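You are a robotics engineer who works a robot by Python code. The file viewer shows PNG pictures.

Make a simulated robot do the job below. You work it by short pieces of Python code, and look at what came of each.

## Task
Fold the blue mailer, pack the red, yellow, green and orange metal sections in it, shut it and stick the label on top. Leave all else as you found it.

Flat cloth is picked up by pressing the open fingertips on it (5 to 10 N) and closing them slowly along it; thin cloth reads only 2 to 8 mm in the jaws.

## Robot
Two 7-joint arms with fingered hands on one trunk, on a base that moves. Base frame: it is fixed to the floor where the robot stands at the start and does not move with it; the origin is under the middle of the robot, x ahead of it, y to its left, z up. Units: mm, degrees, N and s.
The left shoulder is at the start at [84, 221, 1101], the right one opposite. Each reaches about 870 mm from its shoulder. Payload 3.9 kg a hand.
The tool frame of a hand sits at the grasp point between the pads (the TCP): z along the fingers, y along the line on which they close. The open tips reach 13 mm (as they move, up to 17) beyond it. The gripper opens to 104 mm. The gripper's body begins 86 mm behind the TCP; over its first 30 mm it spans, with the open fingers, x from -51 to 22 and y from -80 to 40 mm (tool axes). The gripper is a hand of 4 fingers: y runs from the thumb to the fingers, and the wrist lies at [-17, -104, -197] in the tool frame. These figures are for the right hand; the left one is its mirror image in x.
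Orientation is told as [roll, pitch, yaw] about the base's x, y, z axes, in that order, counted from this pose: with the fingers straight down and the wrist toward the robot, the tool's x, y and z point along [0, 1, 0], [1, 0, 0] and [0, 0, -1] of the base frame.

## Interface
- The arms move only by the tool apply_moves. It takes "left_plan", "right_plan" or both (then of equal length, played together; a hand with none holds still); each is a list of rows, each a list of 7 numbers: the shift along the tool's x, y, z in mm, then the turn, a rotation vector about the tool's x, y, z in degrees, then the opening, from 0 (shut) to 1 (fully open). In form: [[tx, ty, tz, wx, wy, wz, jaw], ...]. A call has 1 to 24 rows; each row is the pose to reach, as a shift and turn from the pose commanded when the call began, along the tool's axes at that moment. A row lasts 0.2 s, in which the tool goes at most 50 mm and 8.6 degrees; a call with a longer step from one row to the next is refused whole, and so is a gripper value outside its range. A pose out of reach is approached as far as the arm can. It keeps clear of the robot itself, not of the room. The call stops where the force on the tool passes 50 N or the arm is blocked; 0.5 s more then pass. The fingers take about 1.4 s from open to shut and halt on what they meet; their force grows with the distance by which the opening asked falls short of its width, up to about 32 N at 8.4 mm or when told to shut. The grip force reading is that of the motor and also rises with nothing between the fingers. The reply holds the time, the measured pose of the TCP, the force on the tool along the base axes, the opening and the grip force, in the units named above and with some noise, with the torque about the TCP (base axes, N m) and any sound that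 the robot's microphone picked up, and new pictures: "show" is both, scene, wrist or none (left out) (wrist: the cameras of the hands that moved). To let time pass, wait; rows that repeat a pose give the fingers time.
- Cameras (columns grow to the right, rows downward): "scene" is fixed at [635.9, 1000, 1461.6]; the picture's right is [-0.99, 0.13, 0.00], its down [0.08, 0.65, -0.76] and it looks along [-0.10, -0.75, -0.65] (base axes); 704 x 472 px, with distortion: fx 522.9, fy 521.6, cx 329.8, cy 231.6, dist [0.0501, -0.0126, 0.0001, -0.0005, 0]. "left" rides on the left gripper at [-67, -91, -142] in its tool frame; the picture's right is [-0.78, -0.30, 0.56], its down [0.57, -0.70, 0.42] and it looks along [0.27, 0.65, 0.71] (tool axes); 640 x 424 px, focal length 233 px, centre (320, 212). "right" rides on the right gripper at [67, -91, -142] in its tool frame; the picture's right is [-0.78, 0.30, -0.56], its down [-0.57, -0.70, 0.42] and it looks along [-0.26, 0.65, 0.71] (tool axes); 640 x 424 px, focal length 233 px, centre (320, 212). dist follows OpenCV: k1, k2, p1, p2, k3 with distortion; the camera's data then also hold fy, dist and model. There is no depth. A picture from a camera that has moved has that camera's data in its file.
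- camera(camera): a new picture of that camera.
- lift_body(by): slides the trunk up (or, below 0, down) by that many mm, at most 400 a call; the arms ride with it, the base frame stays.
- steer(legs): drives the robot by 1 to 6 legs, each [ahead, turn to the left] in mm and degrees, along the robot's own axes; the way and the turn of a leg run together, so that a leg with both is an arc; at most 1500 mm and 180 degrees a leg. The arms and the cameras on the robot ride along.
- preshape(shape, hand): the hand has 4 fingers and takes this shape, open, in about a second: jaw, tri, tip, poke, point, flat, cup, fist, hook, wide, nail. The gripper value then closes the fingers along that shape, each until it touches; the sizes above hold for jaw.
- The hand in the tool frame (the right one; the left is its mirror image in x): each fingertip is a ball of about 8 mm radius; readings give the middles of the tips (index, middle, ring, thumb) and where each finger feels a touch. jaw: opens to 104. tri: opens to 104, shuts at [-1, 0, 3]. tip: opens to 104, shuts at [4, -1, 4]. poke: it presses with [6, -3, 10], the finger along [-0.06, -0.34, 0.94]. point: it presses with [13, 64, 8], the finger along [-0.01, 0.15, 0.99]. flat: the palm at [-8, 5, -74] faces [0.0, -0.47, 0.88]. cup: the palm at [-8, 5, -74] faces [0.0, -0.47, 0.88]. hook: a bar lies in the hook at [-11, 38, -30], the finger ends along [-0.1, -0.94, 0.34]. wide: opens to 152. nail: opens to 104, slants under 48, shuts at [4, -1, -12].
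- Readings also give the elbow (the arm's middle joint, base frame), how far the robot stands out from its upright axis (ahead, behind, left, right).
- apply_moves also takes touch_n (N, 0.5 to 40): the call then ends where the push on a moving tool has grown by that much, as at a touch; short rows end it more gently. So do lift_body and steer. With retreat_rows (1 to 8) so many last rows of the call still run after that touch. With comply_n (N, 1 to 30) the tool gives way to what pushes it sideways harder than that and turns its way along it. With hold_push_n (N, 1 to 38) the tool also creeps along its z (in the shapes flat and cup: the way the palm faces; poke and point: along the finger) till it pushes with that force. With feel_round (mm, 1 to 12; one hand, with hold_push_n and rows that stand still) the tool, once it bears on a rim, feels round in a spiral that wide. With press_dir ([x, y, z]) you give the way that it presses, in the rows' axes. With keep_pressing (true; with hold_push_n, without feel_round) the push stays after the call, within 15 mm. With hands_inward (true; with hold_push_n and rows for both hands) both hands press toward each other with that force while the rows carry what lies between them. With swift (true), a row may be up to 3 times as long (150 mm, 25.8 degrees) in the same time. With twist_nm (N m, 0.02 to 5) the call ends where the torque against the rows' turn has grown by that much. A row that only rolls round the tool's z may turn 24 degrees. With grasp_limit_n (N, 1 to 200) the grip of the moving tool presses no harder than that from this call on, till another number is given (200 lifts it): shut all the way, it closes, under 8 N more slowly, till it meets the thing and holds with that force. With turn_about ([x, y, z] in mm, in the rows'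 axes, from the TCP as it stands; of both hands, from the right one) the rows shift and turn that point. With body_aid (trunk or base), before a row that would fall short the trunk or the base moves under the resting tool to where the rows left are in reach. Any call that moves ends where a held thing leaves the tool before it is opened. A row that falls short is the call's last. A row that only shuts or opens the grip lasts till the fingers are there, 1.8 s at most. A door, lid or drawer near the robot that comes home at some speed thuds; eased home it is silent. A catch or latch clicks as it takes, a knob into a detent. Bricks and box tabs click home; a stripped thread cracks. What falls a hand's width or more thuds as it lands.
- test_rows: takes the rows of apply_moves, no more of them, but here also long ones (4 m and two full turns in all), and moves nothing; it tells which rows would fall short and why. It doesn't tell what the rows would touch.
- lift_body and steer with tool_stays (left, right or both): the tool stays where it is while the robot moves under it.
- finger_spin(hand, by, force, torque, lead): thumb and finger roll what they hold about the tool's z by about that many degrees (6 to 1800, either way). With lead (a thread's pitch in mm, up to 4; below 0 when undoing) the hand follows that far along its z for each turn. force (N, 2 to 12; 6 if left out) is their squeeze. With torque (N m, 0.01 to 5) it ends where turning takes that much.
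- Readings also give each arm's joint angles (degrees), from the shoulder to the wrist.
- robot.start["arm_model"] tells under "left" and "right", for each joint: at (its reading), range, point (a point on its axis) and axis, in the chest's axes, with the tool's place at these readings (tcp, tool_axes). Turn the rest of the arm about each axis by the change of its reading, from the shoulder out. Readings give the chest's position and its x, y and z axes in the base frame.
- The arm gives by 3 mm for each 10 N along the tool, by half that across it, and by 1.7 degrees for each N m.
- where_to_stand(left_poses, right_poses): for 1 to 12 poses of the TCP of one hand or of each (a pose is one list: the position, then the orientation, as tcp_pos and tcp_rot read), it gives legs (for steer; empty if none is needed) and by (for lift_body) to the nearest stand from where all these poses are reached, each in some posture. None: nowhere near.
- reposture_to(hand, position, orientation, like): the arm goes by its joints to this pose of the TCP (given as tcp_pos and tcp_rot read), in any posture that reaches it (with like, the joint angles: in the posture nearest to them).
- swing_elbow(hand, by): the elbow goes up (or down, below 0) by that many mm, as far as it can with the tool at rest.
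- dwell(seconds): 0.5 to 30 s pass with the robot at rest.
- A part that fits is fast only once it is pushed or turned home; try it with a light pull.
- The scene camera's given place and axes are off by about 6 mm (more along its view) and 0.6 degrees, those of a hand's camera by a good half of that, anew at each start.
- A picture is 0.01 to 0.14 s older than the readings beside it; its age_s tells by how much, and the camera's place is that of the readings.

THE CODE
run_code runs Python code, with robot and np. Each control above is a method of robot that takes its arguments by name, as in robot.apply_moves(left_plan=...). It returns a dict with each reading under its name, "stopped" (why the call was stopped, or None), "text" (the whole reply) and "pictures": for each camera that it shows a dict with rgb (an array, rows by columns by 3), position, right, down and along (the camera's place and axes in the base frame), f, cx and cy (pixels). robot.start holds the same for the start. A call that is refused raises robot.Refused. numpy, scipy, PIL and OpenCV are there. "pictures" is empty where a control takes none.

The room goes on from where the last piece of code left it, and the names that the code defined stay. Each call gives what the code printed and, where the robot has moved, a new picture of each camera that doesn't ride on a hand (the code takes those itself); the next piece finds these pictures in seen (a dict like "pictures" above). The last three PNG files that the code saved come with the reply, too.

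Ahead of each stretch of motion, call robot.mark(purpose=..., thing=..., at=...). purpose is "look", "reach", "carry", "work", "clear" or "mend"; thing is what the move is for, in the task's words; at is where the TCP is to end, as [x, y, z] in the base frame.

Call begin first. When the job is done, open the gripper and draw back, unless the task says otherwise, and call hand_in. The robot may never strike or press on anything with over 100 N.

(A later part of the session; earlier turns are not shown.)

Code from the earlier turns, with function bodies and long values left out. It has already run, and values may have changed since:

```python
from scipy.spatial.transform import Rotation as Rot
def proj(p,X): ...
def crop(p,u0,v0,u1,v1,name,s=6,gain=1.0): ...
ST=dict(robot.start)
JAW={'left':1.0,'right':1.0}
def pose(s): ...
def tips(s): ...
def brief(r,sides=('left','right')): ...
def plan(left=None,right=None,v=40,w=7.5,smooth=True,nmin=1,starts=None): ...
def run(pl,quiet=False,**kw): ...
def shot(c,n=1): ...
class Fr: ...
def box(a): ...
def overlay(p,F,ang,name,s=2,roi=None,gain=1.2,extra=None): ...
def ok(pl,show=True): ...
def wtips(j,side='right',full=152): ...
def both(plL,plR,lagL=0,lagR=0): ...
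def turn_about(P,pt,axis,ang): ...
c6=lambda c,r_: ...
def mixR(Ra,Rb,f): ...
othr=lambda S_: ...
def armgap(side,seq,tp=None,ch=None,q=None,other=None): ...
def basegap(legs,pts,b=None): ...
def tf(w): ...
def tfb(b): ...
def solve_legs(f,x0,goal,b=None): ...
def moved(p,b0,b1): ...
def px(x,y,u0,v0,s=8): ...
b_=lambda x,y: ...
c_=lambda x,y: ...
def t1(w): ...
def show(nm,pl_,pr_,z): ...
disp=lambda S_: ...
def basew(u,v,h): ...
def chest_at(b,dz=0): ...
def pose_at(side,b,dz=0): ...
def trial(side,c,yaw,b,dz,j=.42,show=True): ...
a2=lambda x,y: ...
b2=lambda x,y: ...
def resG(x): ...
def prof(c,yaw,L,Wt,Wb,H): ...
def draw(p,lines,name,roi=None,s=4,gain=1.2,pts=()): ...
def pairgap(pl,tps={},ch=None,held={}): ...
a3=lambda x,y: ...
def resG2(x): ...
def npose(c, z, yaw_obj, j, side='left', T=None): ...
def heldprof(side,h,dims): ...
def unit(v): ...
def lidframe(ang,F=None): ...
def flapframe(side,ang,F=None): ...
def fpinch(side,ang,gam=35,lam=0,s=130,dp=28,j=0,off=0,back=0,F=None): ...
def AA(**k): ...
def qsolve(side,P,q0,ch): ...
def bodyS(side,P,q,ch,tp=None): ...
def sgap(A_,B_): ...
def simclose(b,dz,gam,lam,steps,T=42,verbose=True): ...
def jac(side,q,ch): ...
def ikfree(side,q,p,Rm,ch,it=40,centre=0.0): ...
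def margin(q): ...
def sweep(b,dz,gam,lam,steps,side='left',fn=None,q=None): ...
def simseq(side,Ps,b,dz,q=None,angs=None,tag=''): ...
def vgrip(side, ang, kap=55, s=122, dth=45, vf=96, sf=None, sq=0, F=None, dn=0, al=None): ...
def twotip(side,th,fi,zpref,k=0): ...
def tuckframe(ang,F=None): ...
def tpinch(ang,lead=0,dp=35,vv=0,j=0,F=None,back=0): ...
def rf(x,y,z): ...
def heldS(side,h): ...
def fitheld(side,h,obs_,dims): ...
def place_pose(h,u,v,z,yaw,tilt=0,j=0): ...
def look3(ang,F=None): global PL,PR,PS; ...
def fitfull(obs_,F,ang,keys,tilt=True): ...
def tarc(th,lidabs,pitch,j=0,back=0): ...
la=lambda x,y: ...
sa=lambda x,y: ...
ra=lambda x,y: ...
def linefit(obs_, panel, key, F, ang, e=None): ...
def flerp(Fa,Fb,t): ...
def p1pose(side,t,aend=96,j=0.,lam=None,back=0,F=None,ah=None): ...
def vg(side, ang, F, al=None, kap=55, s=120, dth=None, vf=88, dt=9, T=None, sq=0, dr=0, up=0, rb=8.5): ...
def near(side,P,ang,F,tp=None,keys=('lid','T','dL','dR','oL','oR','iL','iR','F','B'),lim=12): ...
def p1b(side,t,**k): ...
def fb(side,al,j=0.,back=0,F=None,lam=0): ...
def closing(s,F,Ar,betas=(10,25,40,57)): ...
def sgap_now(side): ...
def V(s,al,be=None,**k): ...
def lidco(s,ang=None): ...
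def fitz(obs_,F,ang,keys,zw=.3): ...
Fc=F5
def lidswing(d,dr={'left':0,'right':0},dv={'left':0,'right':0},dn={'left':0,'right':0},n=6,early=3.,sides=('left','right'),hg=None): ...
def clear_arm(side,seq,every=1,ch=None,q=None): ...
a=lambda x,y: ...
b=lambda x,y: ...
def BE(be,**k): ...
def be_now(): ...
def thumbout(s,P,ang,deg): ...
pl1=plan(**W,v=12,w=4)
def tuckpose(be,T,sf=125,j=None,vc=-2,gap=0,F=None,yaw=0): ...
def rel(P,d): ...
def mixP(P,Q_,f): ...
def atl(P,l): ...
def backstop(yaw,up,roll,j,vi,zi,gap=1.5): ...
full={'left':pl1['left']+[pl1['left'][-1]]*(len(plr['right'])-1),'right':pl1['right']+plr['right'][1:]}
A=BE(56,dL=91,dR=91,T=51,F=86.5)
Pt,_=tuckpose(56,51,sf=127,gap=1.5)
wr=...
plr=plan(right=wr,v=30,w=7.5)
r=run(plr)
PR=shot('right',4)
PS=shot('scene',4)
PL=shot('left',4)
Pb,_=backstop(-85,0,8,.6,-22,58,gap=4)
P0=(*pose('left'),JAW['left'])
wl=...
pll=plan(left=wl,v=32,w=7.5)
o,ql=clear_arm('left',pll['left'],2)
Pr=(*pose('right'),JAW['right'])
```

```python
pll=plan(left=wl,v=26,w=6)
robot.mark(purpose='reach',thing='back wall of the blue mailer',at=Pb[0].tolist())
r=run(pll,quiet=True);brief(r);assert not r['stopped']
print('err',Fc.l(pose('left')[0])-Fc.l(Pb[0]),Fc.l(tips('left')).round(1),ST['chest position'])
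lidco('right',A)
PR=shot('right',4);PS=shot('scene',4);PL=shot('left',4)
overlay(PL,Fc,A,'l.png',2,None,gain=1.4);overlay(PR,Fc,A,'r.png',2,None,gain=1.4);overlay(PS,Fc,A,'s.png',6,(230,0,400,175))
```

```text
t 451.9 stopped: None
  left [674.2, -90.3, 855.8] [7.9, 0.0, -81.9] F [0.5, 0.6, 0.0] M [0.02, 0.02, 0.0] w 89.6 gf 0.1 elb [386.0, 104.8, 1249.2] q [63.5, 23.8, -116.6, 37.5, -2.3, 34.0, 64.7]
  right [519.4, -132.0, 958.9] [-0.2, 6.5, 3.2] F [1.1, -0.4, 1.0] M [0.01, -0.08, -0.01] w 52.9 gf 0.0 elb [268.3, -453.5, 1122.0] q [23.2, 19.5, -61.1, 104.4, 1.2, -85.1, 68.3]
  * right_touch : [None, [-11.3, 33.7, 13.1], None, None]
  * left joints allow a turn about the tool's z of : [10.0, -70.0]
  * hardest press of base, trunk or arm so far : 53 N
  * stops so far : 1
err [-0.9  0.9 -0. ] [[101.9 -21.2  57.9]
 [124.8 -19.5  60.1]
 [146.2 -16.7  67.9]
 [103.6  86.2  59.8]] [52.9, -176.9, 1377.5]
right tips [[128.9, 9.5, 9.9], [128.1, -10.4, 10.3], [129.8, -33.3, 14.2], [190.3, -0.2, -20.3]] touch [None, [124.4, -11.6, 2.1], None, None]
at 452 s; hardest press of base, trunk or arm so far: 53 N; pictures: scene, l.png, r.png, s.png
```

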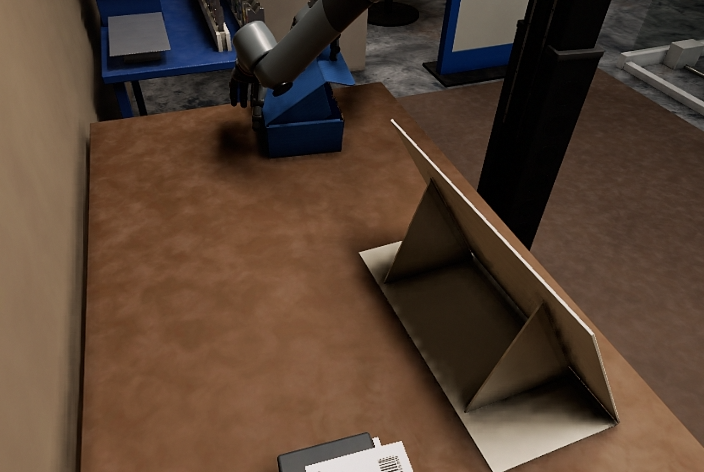

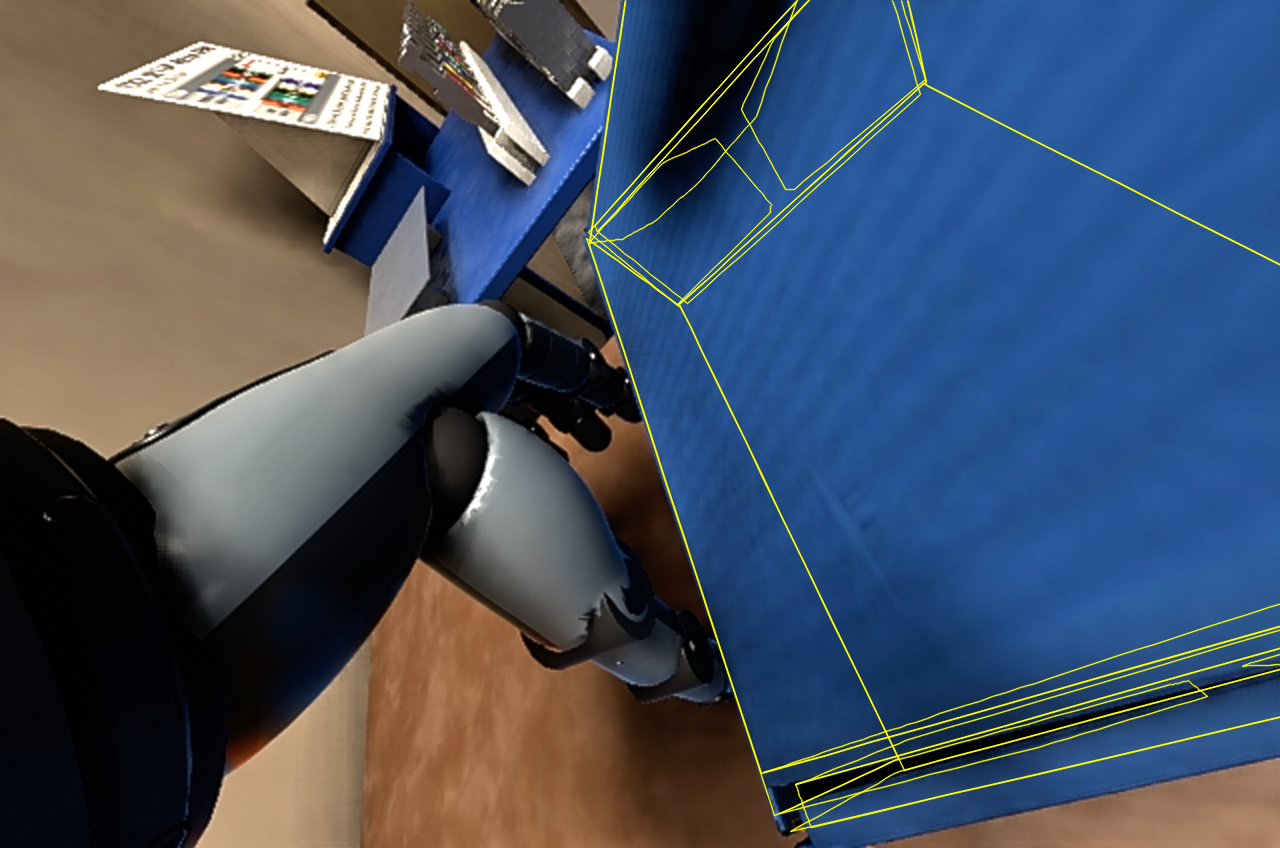

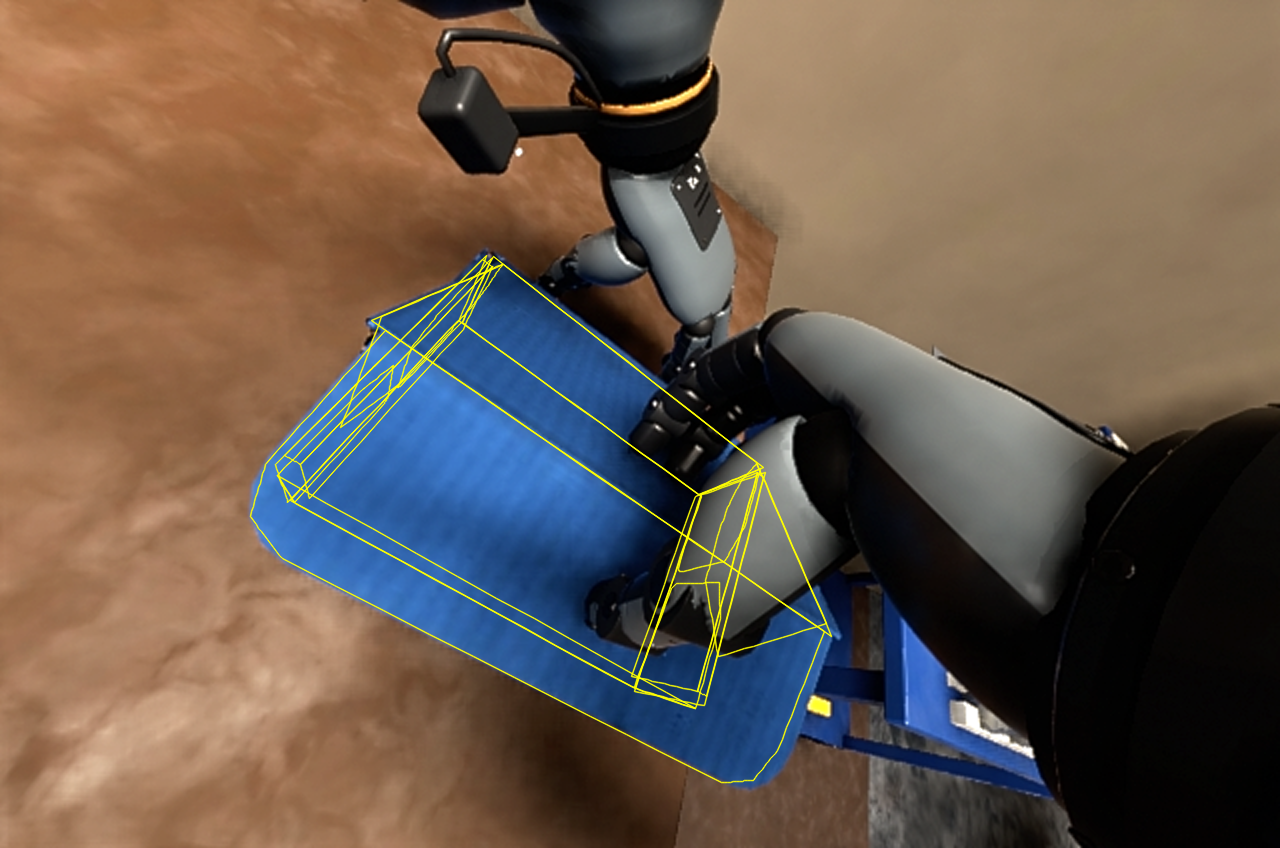

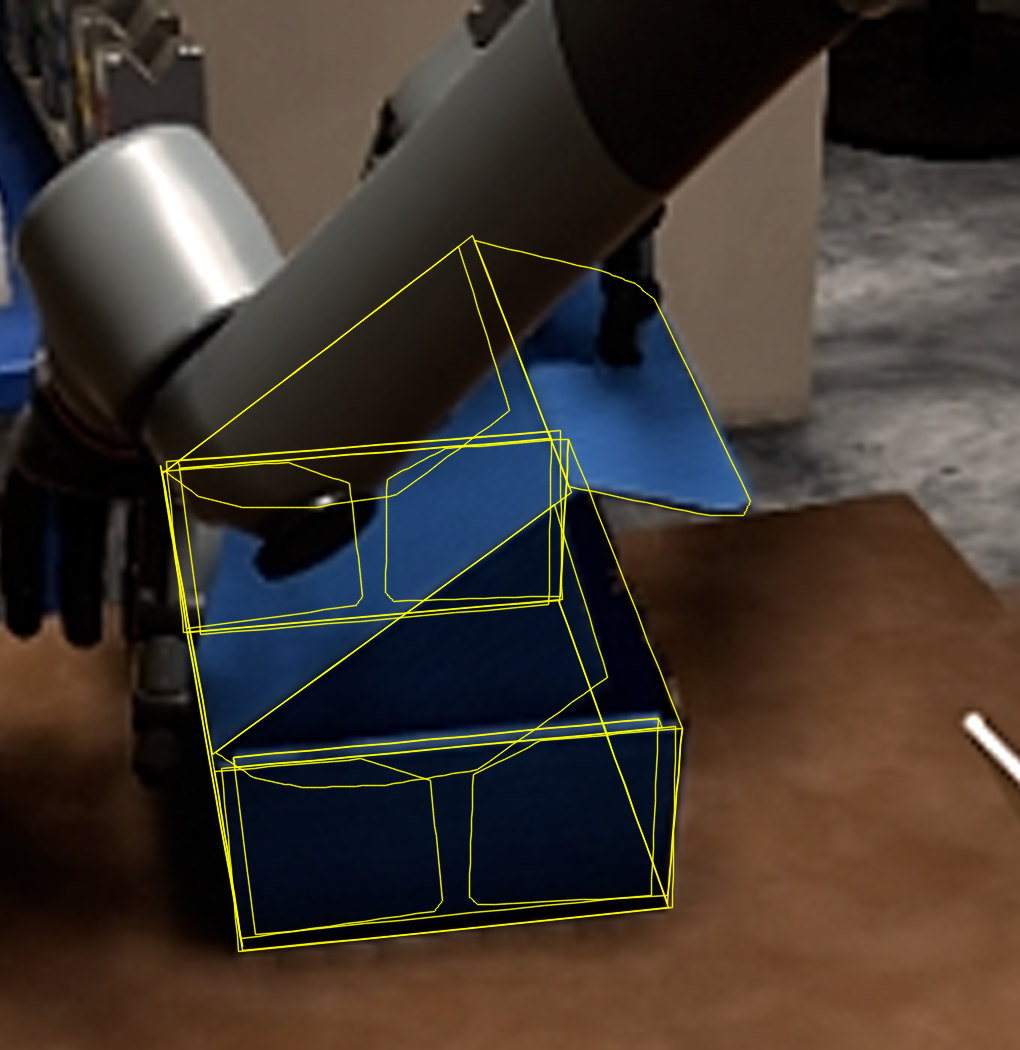

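```python
F2=Fr(*(Fc.o[:2]+Fc.R[:2,0]*2.0),Fc.th,Fc.o[2])
wr=[tuckpose(be,T,sf=sf,F=F2)[0] for be,T,sf in[(56,58,127.5),(56.3,70,127),(56.7,82,126.5),(57.2,94,126),(58,105,126)]]
plr=plan(right=wr,v=10,w=4.5)
Pl=(*pose('left'),JAW['left']);pll=plan(left=[rel(Pl,[-5,0,0])],v=3,nmin=3)
pl=both(pll,plr);print(len(pl['left']),pairgap(pl),clear_arm('right',plr['right'],3)[0]);assert ok(pl)
robot.mark(purpose='work',thing='tuck flap of the blue mailer',at=wr[-1][0].tolist())
r=run(pl,touch_n=18);assert not r['stopped']
A=BE(58,T=105);lidco('right',A);print(r['right_fingertips'],r['left_fingertips'])
PR=shot('right',4);PS=shot('scene',4);PL=shot('left',4)
overlay(PL,F2,A,'l.png',2,None,gain=1.4);overlay(PR,F2,A,'r.png',2,None,gain=1.4);overlay(PS,F2,A,'s.png',6,(230,0,400,175))
```

```text
13 [71, 70, 69, 68, 70, 71, 72, 73, 74, 75, 75, 76, 76] [(0, 370, 147, 29, 0), (3, 371, 143, 35, 0), (6, 369, 127, 41, 0), (9, 366, 112, 45, 0), (12, 362, 102, 45, 0)]
t 454.8 stopped: None
  left [672.6, -89.9, 855.8] [8.1, 0.1, -81.3] F [3.9, -0.2, -1.3] M [0.07, 0.05, 0.15] w 88.4 gf 0.1 elb [383.3, 107.5, 1252.9] q [63.5, 24.3, -116.5, 38.6, -2.5, 32.8, 65.1]
  right [518.4, -133.0, 928.8] [0.3, -34.5, 3.1] F [-7.8, -1.3, 5.9] M [-0.05, 0.32, 0.01] w 54.2 gf 0.0 elb [227.1, -483.7, 1113.9] q [16.6, 24.5, -78.0, 90.2, -54.9, -69.6, 105.2]
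  * left_touch : [[-19.7, 50.1, -19.0], None, None, [-10.0, -51.1, -17.9]]
  * right_touch : [None, None, None, [-1.4, -31.2, 9.0]]
  * left joints allow a turn about the tool's z of : [10.0, -80.0]
  * right joints allow a turn about the tool's z of : [70.0, -200.0]
  * hardest press of base, trunk or arm so far : 53 N
  * stops so far : 1
right tips [[128.4, 8.6, 6.6], [127.8, -11.3, 7.4], [131.5, -34.3, 9.2], [156.6, -1.6, -55.4]] touch [None, None, None, [149.5, -2.6, -54.6]]
[[9.8, 33.4, 4.0], [-10.1, 34.3, 4.1], [-33.0, 34.5, -0.1], [-0.4, -34.7, 2.8]] [[-11.9, 50.8, 4.2], [11.4, 53.7, 4.4], [33.9, 52.8, -0.4], [1.0, -53.8, 3.0]]
at 455 s; hardest press of base, trunk or arm so far: 53 N; pictures: scene, l.png, r.png, s.png
```

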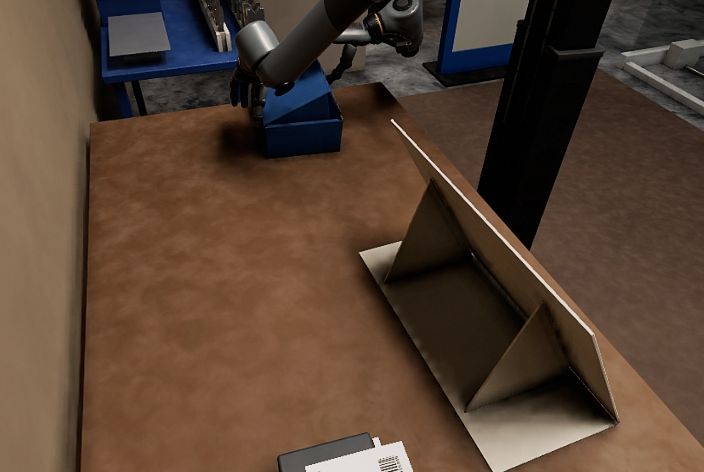

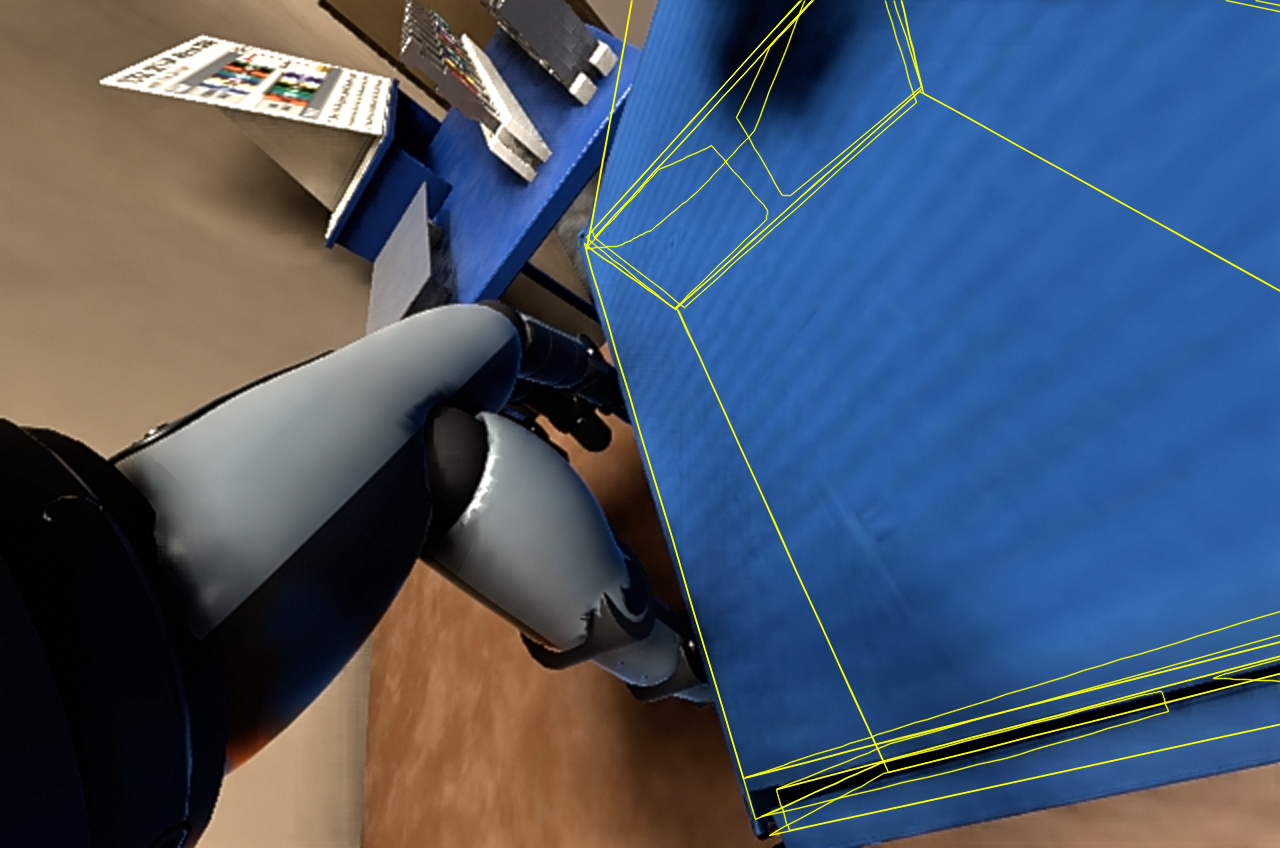

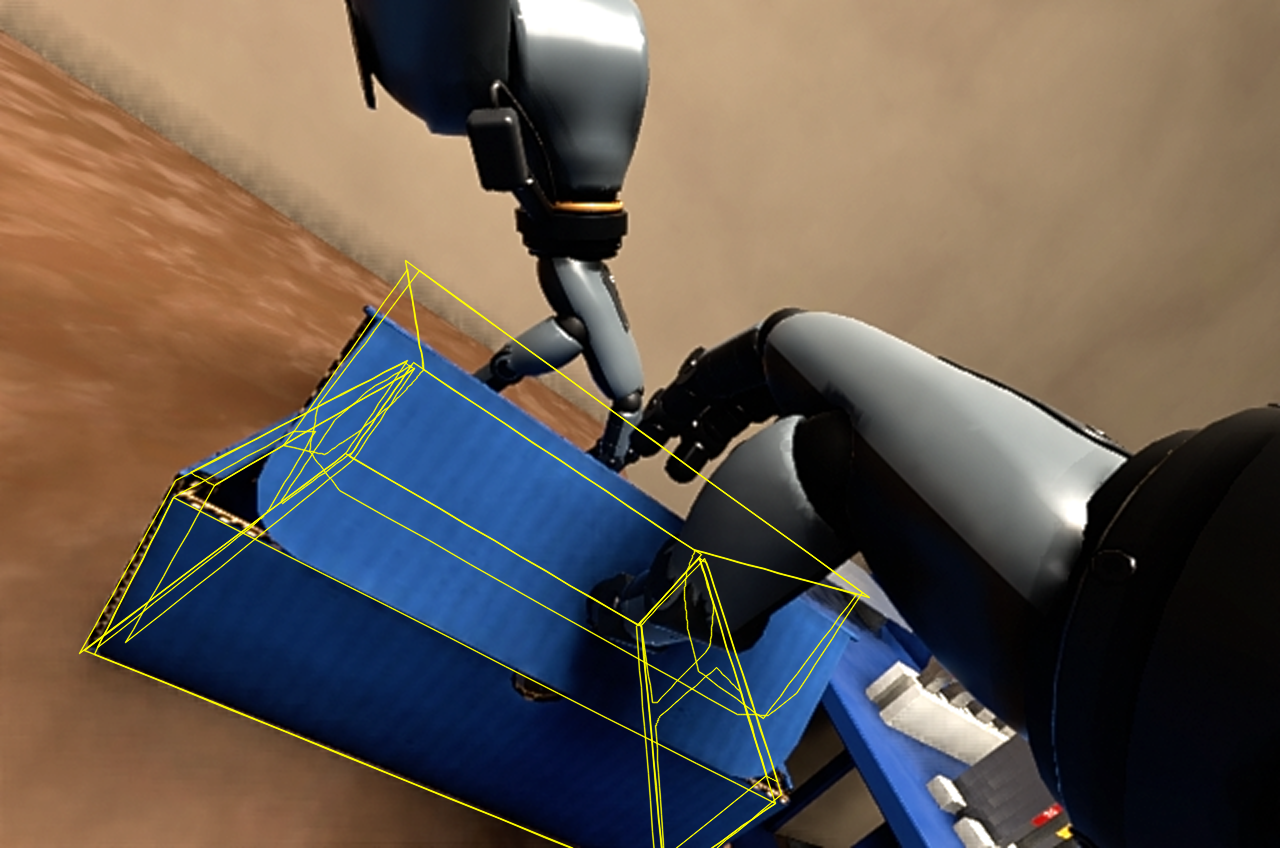

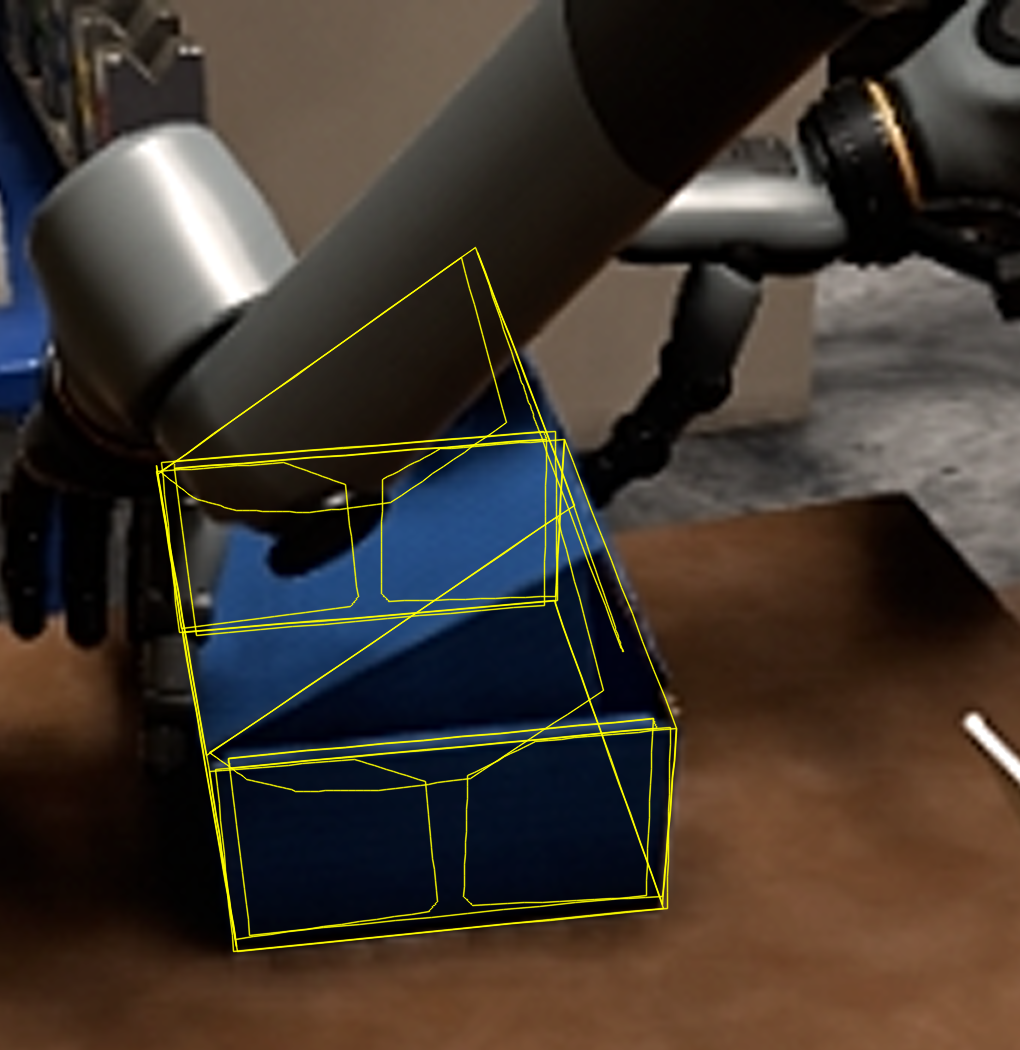

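```python
crop(PR,70,140,230,300,'r1.png',7,1.8);crop(PR,300,280,460,424,'r2.png',7,1.8)
obs=[(PR,('lid',2),*px(368,310,0,0,2)),(PR,('lid',1),*px(856,638,0,0,2)),(PS,('lid',2),*px(600,552,230,0,6)),(PR,(-83,126,-1.5),*px(80,652,0,0,2)),(PS,(-83,126,-1.5),*px(668,905,230,0,6)),(PL,('B',3),*px(756,822,0,0,2))]
F6,A6=fitz(obs,F2,BE(67,T=95),['lid'],zw=.1)
print(A6['lid']-90+A6['B'])
for T in(90,95,100):
    a_=dict(A6,T=T);print(T,proj(PR,F6.w(box(a_)['T'][[5,6,7]])).round(1).tolist(),box(a_)['T'][4].round(1))
overlay(PR,F6,A6,'r.png',3,(20,110,460,424),gain=1.6)
```

```text
frame [ 571.2 -129.5    3.6   -2.1] {'lid': 69.0}
[[-0.3, -0.4], [-1.7, -0.1], [0.5, -0.9], [0.6, -0.7], [-0.1, 0.1], [62.1, -29.1]]
66.1
90 [[126.6, 256.6], [132.7, 230.7], [190.7, 159.2]] [-90.   89.   75.8]
95 [[131.4, 254.4], [136.3, 229.7], [190.7, 159.2]] [-84.   89.   73.5]
100 [[136.3, 251.7], [140.1, 228.3], [190.7, 159.2]] [-77.9  89.   71.7]
at 455 s; hardest press of base, trunk or arm so far: 53 N; pictures: r1.png, r2.png, r.png
```

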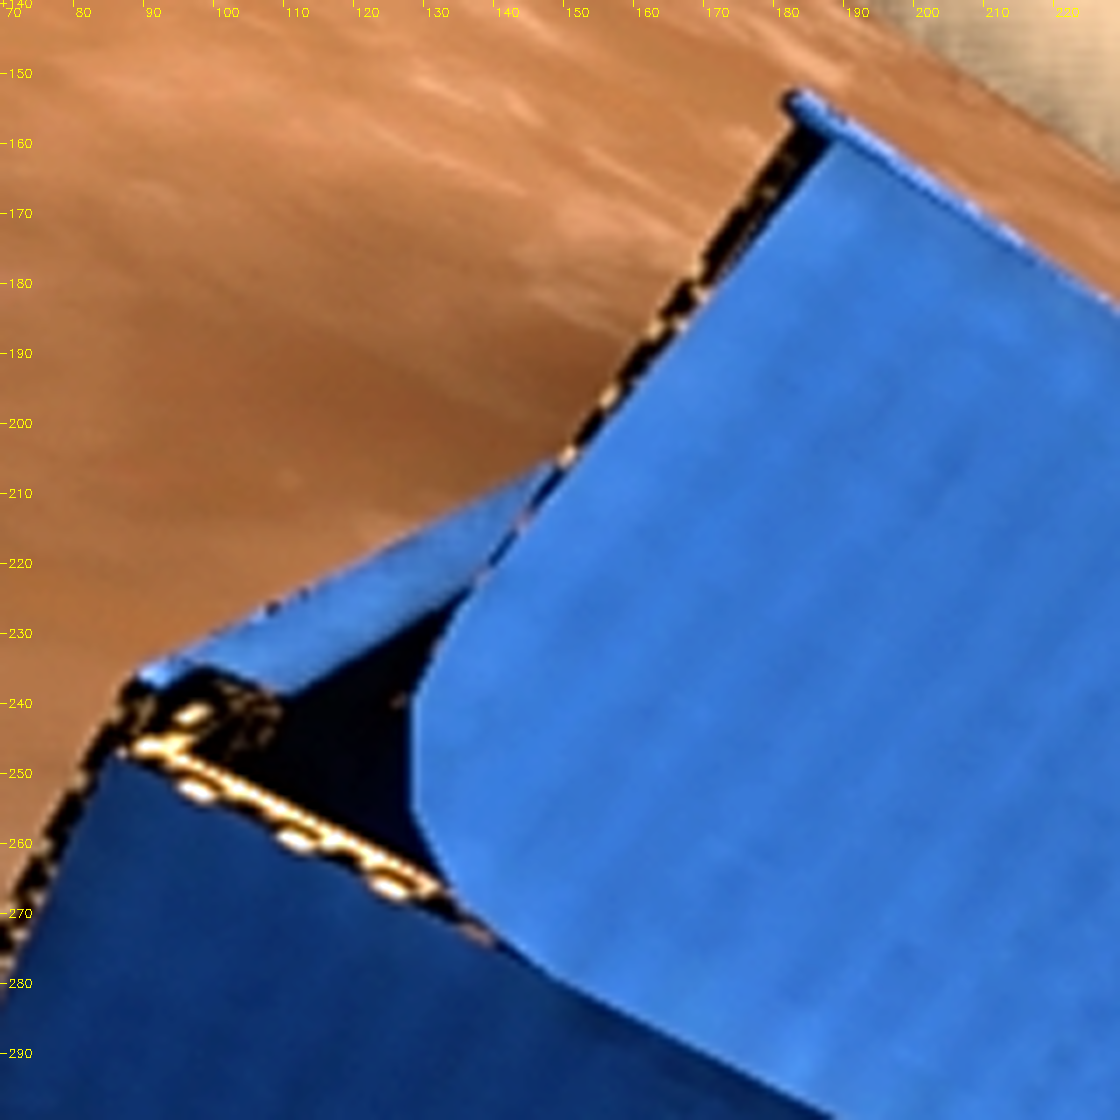

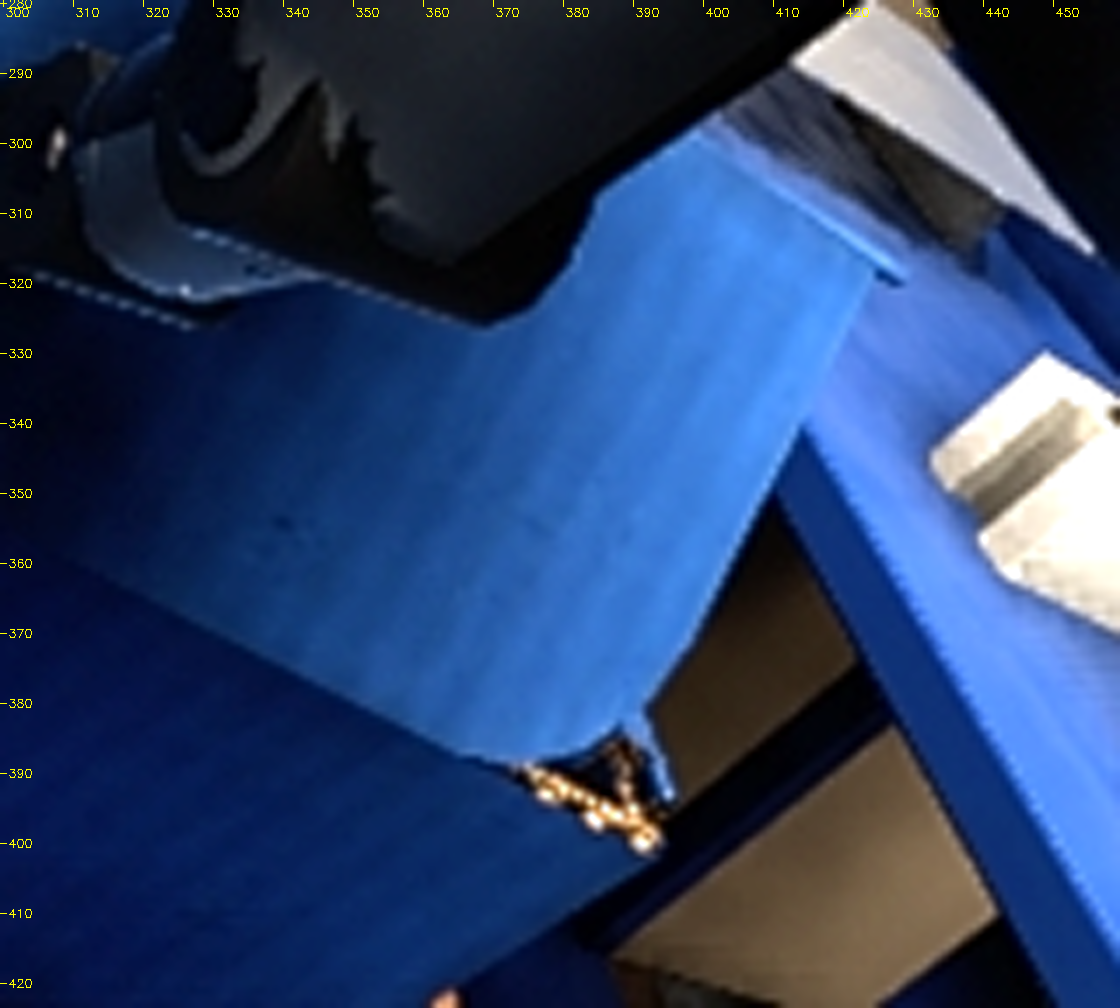

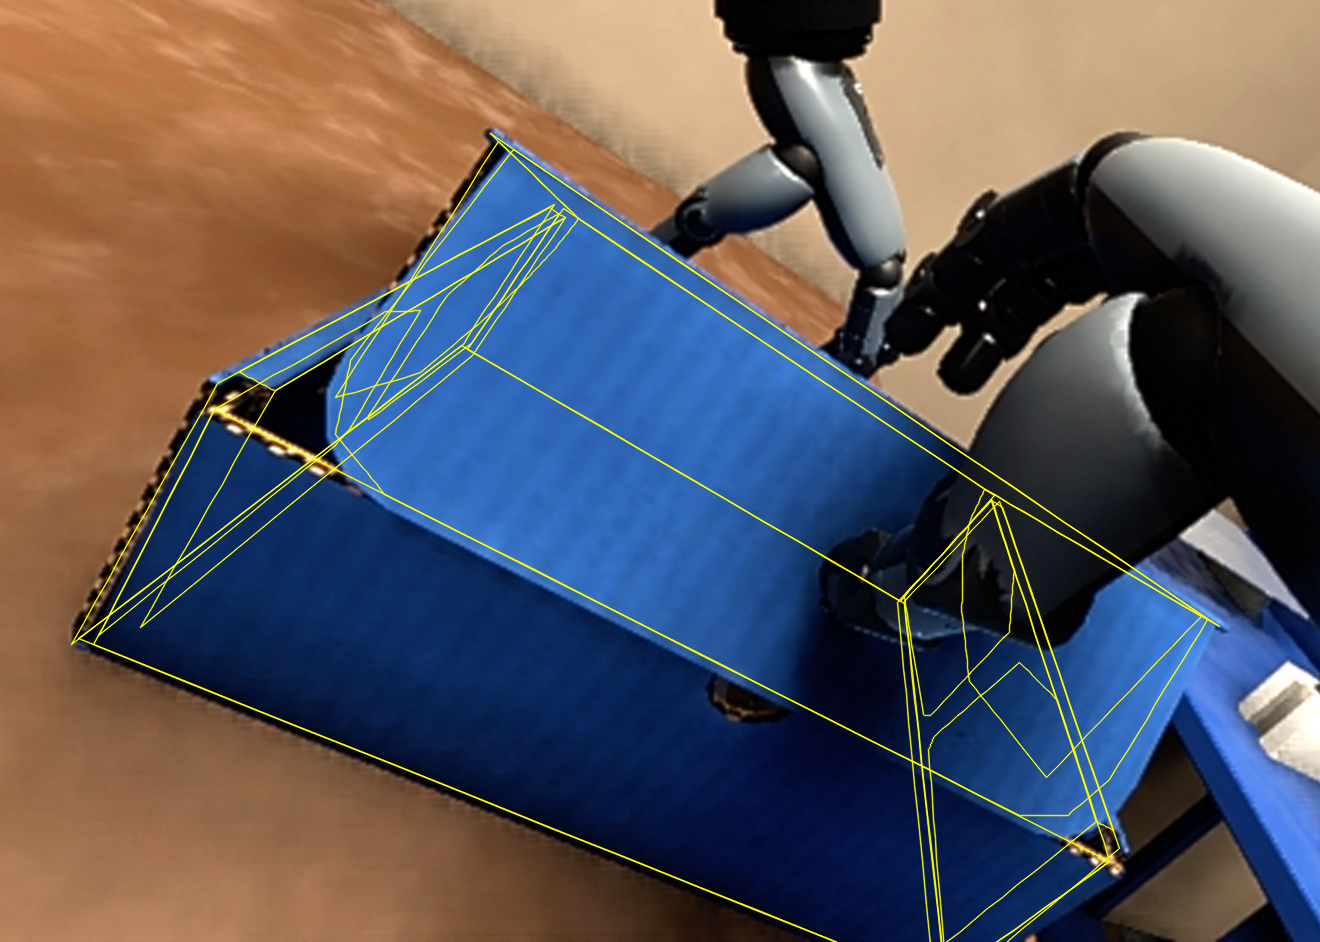

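```python
Fc=F6;A=dict(A6,T=89)
def polar_path(steps,rot=None):
    h,sv,vv,nn_=lidframe(A);p,Rm=pose('right');t=tips('right')[3];d=t-h;d-=vv*(d@vv);R0=np.linalg.norm(d);W=[]
    for i,(dR,dphi) in enumerate(steps):
        t2=t-d+Rot.from_rotvec(-vv*np.radians(dphi)).apply(d)*(R0+dR)/R0
        P=(p+t2-t,Rm,JAW['right'])
        if rot: P=turn_about(P,t2,-vv,rot[i])
        W.append(P)
    return W
lidco('right',A)
wr=polar_path([(-1,-3),(-4,-5.3),(-8,-6),(-13,-6)])
print([Fc.l(P[0]).round(1) for P in wr])
plr=plan(right=wr,v=5,w=4);assert ok(plr)
robot.mark(purpose='mend',thing='tuck flap of the blue mailer',at=wr[-1][0].tolist())
r=run(plr,quiet=True,touch_n=15);brief(r)
PR=shot('right',4);PS=shot('scene',4)
A=BE(60,T=104);lidco('right',A)
overlay(PR,Fc,A,'r.png',3,(20,90,460,424),gain=1.6);overlay(PS,Fc,A,'s.png',6,(230,0,400,175))
```

```text
right tips [[127.9, 9.4, 20.8], [127.4, -10.6, 21.4], [131.0, -33.5, 23.6], [164.7, -0.4, -36.7]] touch [None, None, None, [157.5, -1.4, -36.9]]
[array([-50. ,  -0.2, 141.4]), array([-45.3,  -0.2, 147. ]), array([-40.9,  -0.2, 147.8]), array([-36.1,  -0.2, 146.3])]
t 456.8 stopped: None
  left [673.3, -90.2, 857.2] [8.0, 0.0, -81.5] F [4.8, -0.1, 1.9] M [0.01, 0.06, 0.1] w 94.8 gf 8.1 elb [383.3, 107.5, 1252.9] q [63.6, 24.4, -116.4, 38.8, -2.6, 32.9, 65.1]
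  right [534.9, -134.0, 942.4] [0.5, -34.5, 3.1] F [-5.7, 0.0, 2.1] M [0.0, 0.17, -0.02] w 53.7 gf 0.0 elb [236.0, -479.5, 1112.4] q [17.8, 24.6, -76.1, 91.0, -53.1, -68.7, 103.2]
  * left_touch : [[-18.7, 47.3, -18.5], None, None, [-10.9, -48.5, -17.0]]
  * right_touch : [None, None, None, [0.5, -31.0, 6.9]]
  * right joints allow a turn about the tool's z of : [60.0, -200.0]
  * hardest press of base, trunk or arm so far : 53 N
  * stops so far : 1
right tips [[122.0, 7.3, 27.1], [121.5, -12.6, 27.7], [125.2, -35.5, 29.5], [152.8, -0.7, -34.7]] touch [None, None, None, [147.1, -1.5, -32.4]]
at 457 s; hardest press of base, trunk or arm so far: 53 N; pictures: scene, r.png, s.png
```

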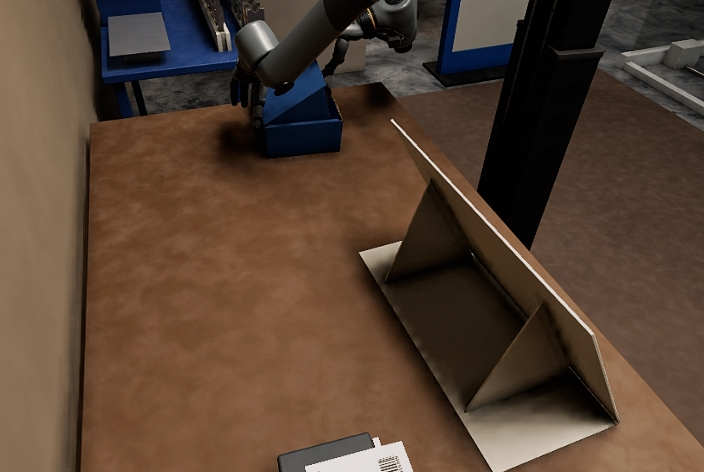

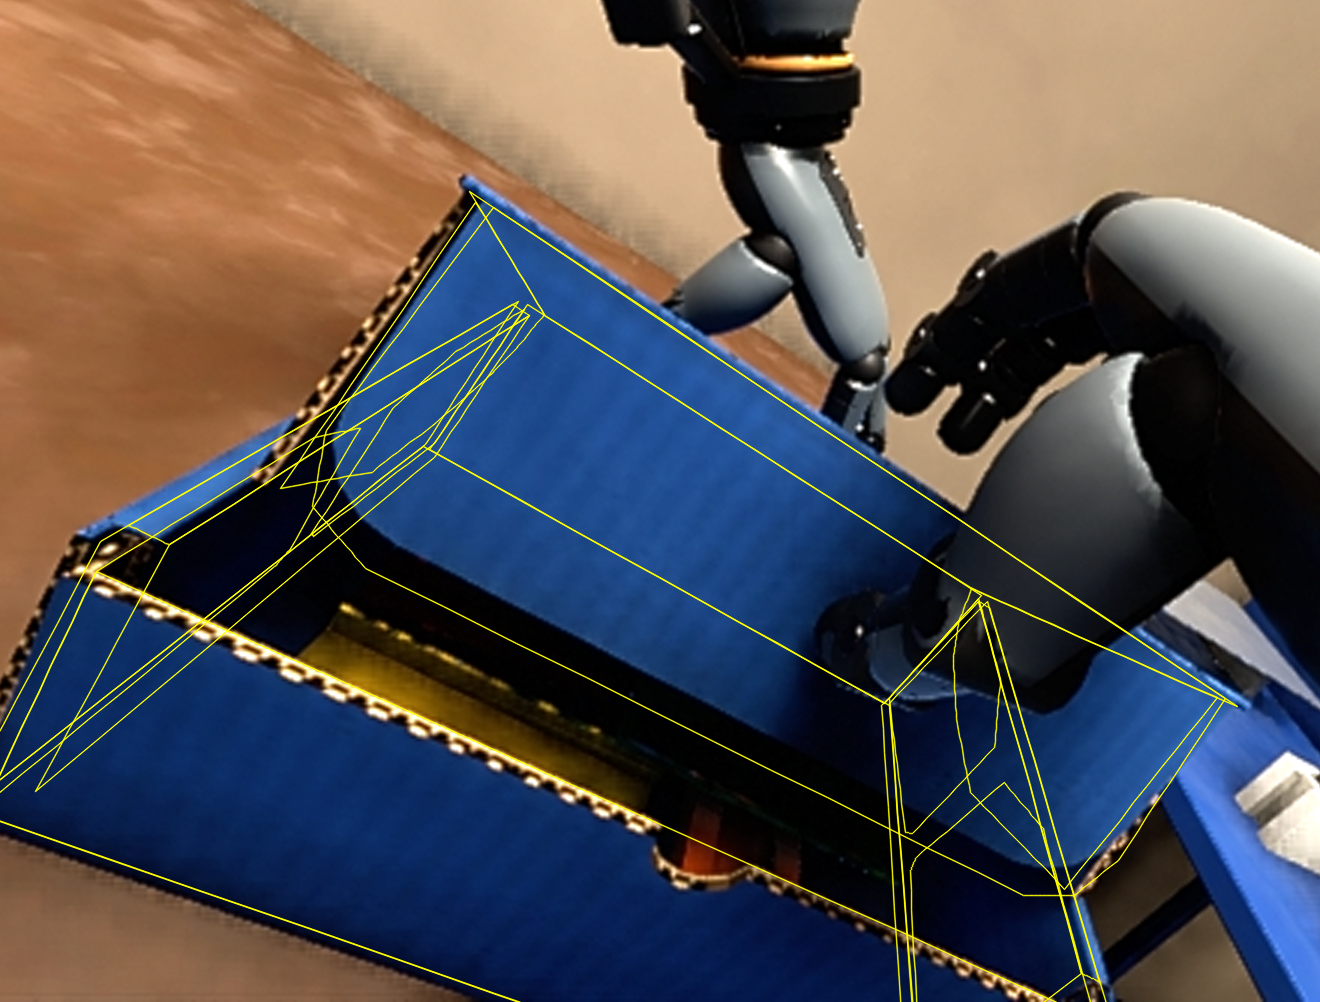

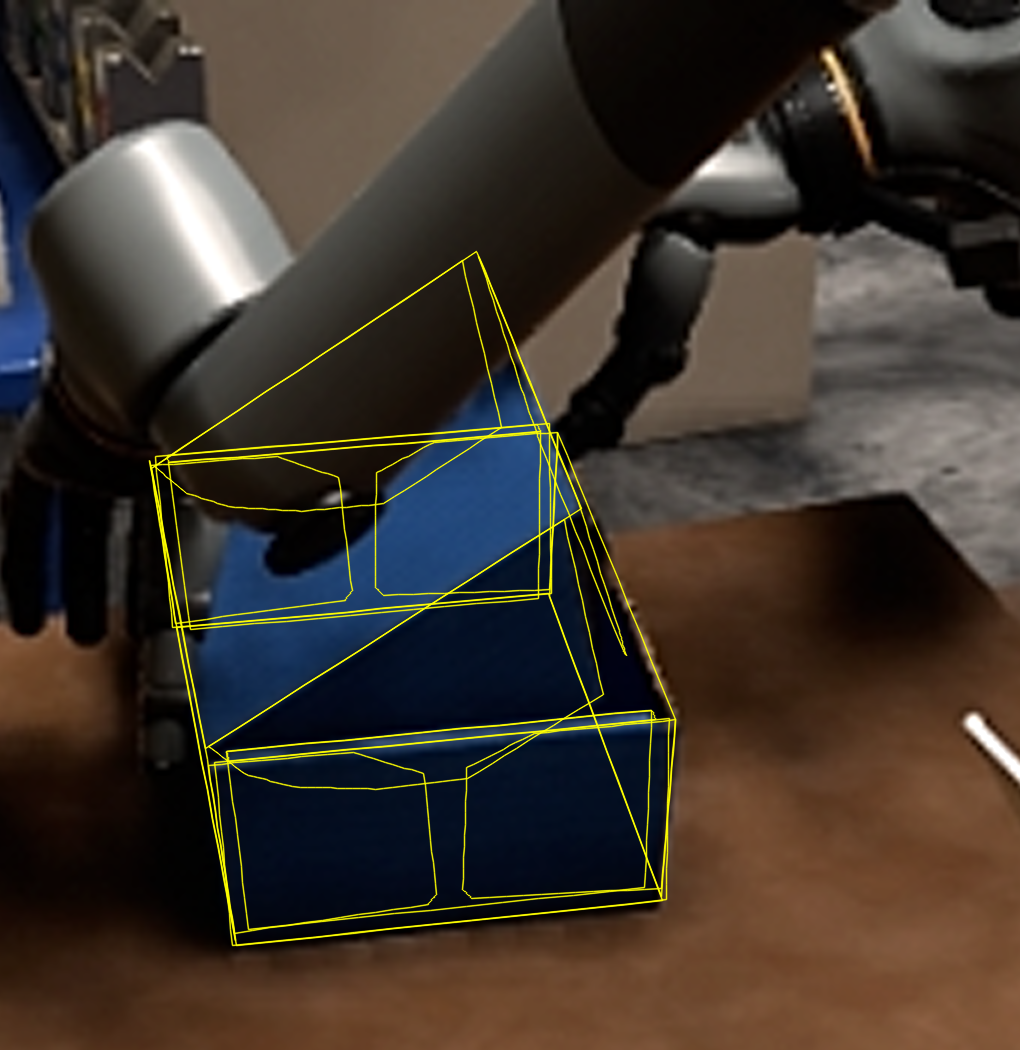

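```python
A=BE(59.5,T=110)
wr=polar_path([(0,3),(0,6),(1.5,9),(4,11.5)])
print([Fc.l(P[0]).round(1) for P in wr],near('right',wr[-1],BE(71.5,T=102),Fc,lim=20))
plr=plan(right=wr,v=7,w=4);assert ok(plr)
robot.mark(purpose='work',thing='tuck flap of the blue mailer',at=wr[-1][0].tolist())
r=run(plr,quiet=True,touch_n=10);brief(r)
PR=shot('right',4);PS=shot('scene',4)
A=BE(71,T=102);lidco('right',A)
overlay(PR,Fc,A,'r.png',3,(20,90,460,424),gain=1.6);overlay(PS,Fc,A,'s.png',6,(230,0,400,175))
```

```text
[array([-38.7,  -2.2, 138.8]), array([-40.6,  -2.2, 130.8]), array([-43.4,  -2.2, 122.9]), array([-46.7,  -2.2, 116.3])] [(-6, 'thumb', 'T'), (10, 'index', 'lid'), (10, 'middle', 'lid'), (12, 'ring', 'lid'), (13, 'thumb', 'F'), (18, 'thumb', 'lid')]
t 458.8 stopped: None
  left [673.7, -89.8, 855.1] [8.1, -0.1, -81.3] F [4.7, 1.5, 1.4] M [-0.03, 0.09, 0.08] w 90.0 gf 1.6 elb [379.7, 108.0, 1253.9] q [63.6, 24.5, -116.4, 38.9, -2.6, 32.8, 65.1]
  right [528.0, -134.1, 911.7] [0.2, -34.8, 3.1] F [-1.7, 0.6, 1.4] M [0.0, 0.09, 0.0] w 55.4 gf 0.1 elb [232.1, -473.0, 1113.1] q [17.5, 23.2, -78.3, 85.2, -55.8, -68.0, 108.6]
  * left_touch : [[-19.3, 47.0, -19.4], None, None, [-10.9, -44.8, -18.5]]
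  * right_touch : [None, None, None, [-0.4, -30.0, 8.4]]
  * right joints allow a turn about the tool's z of : [60.0, -210.0]
  * hardest press of base, trunk or arm so far : 53 N
  * stops so far : 1
right tips [[109.4, 8.7, 19.7], [110.7, -12.3, 19.2], [114.1, -35.2, 21.8], [151.5, -2.3, -36.5]] touch [None, None, None, [145.2, -2.1, -35.1]]
at 459 s; hardest press of base, trunk or arm so far: 53 N; pictures: scene, r.png, s.png
```

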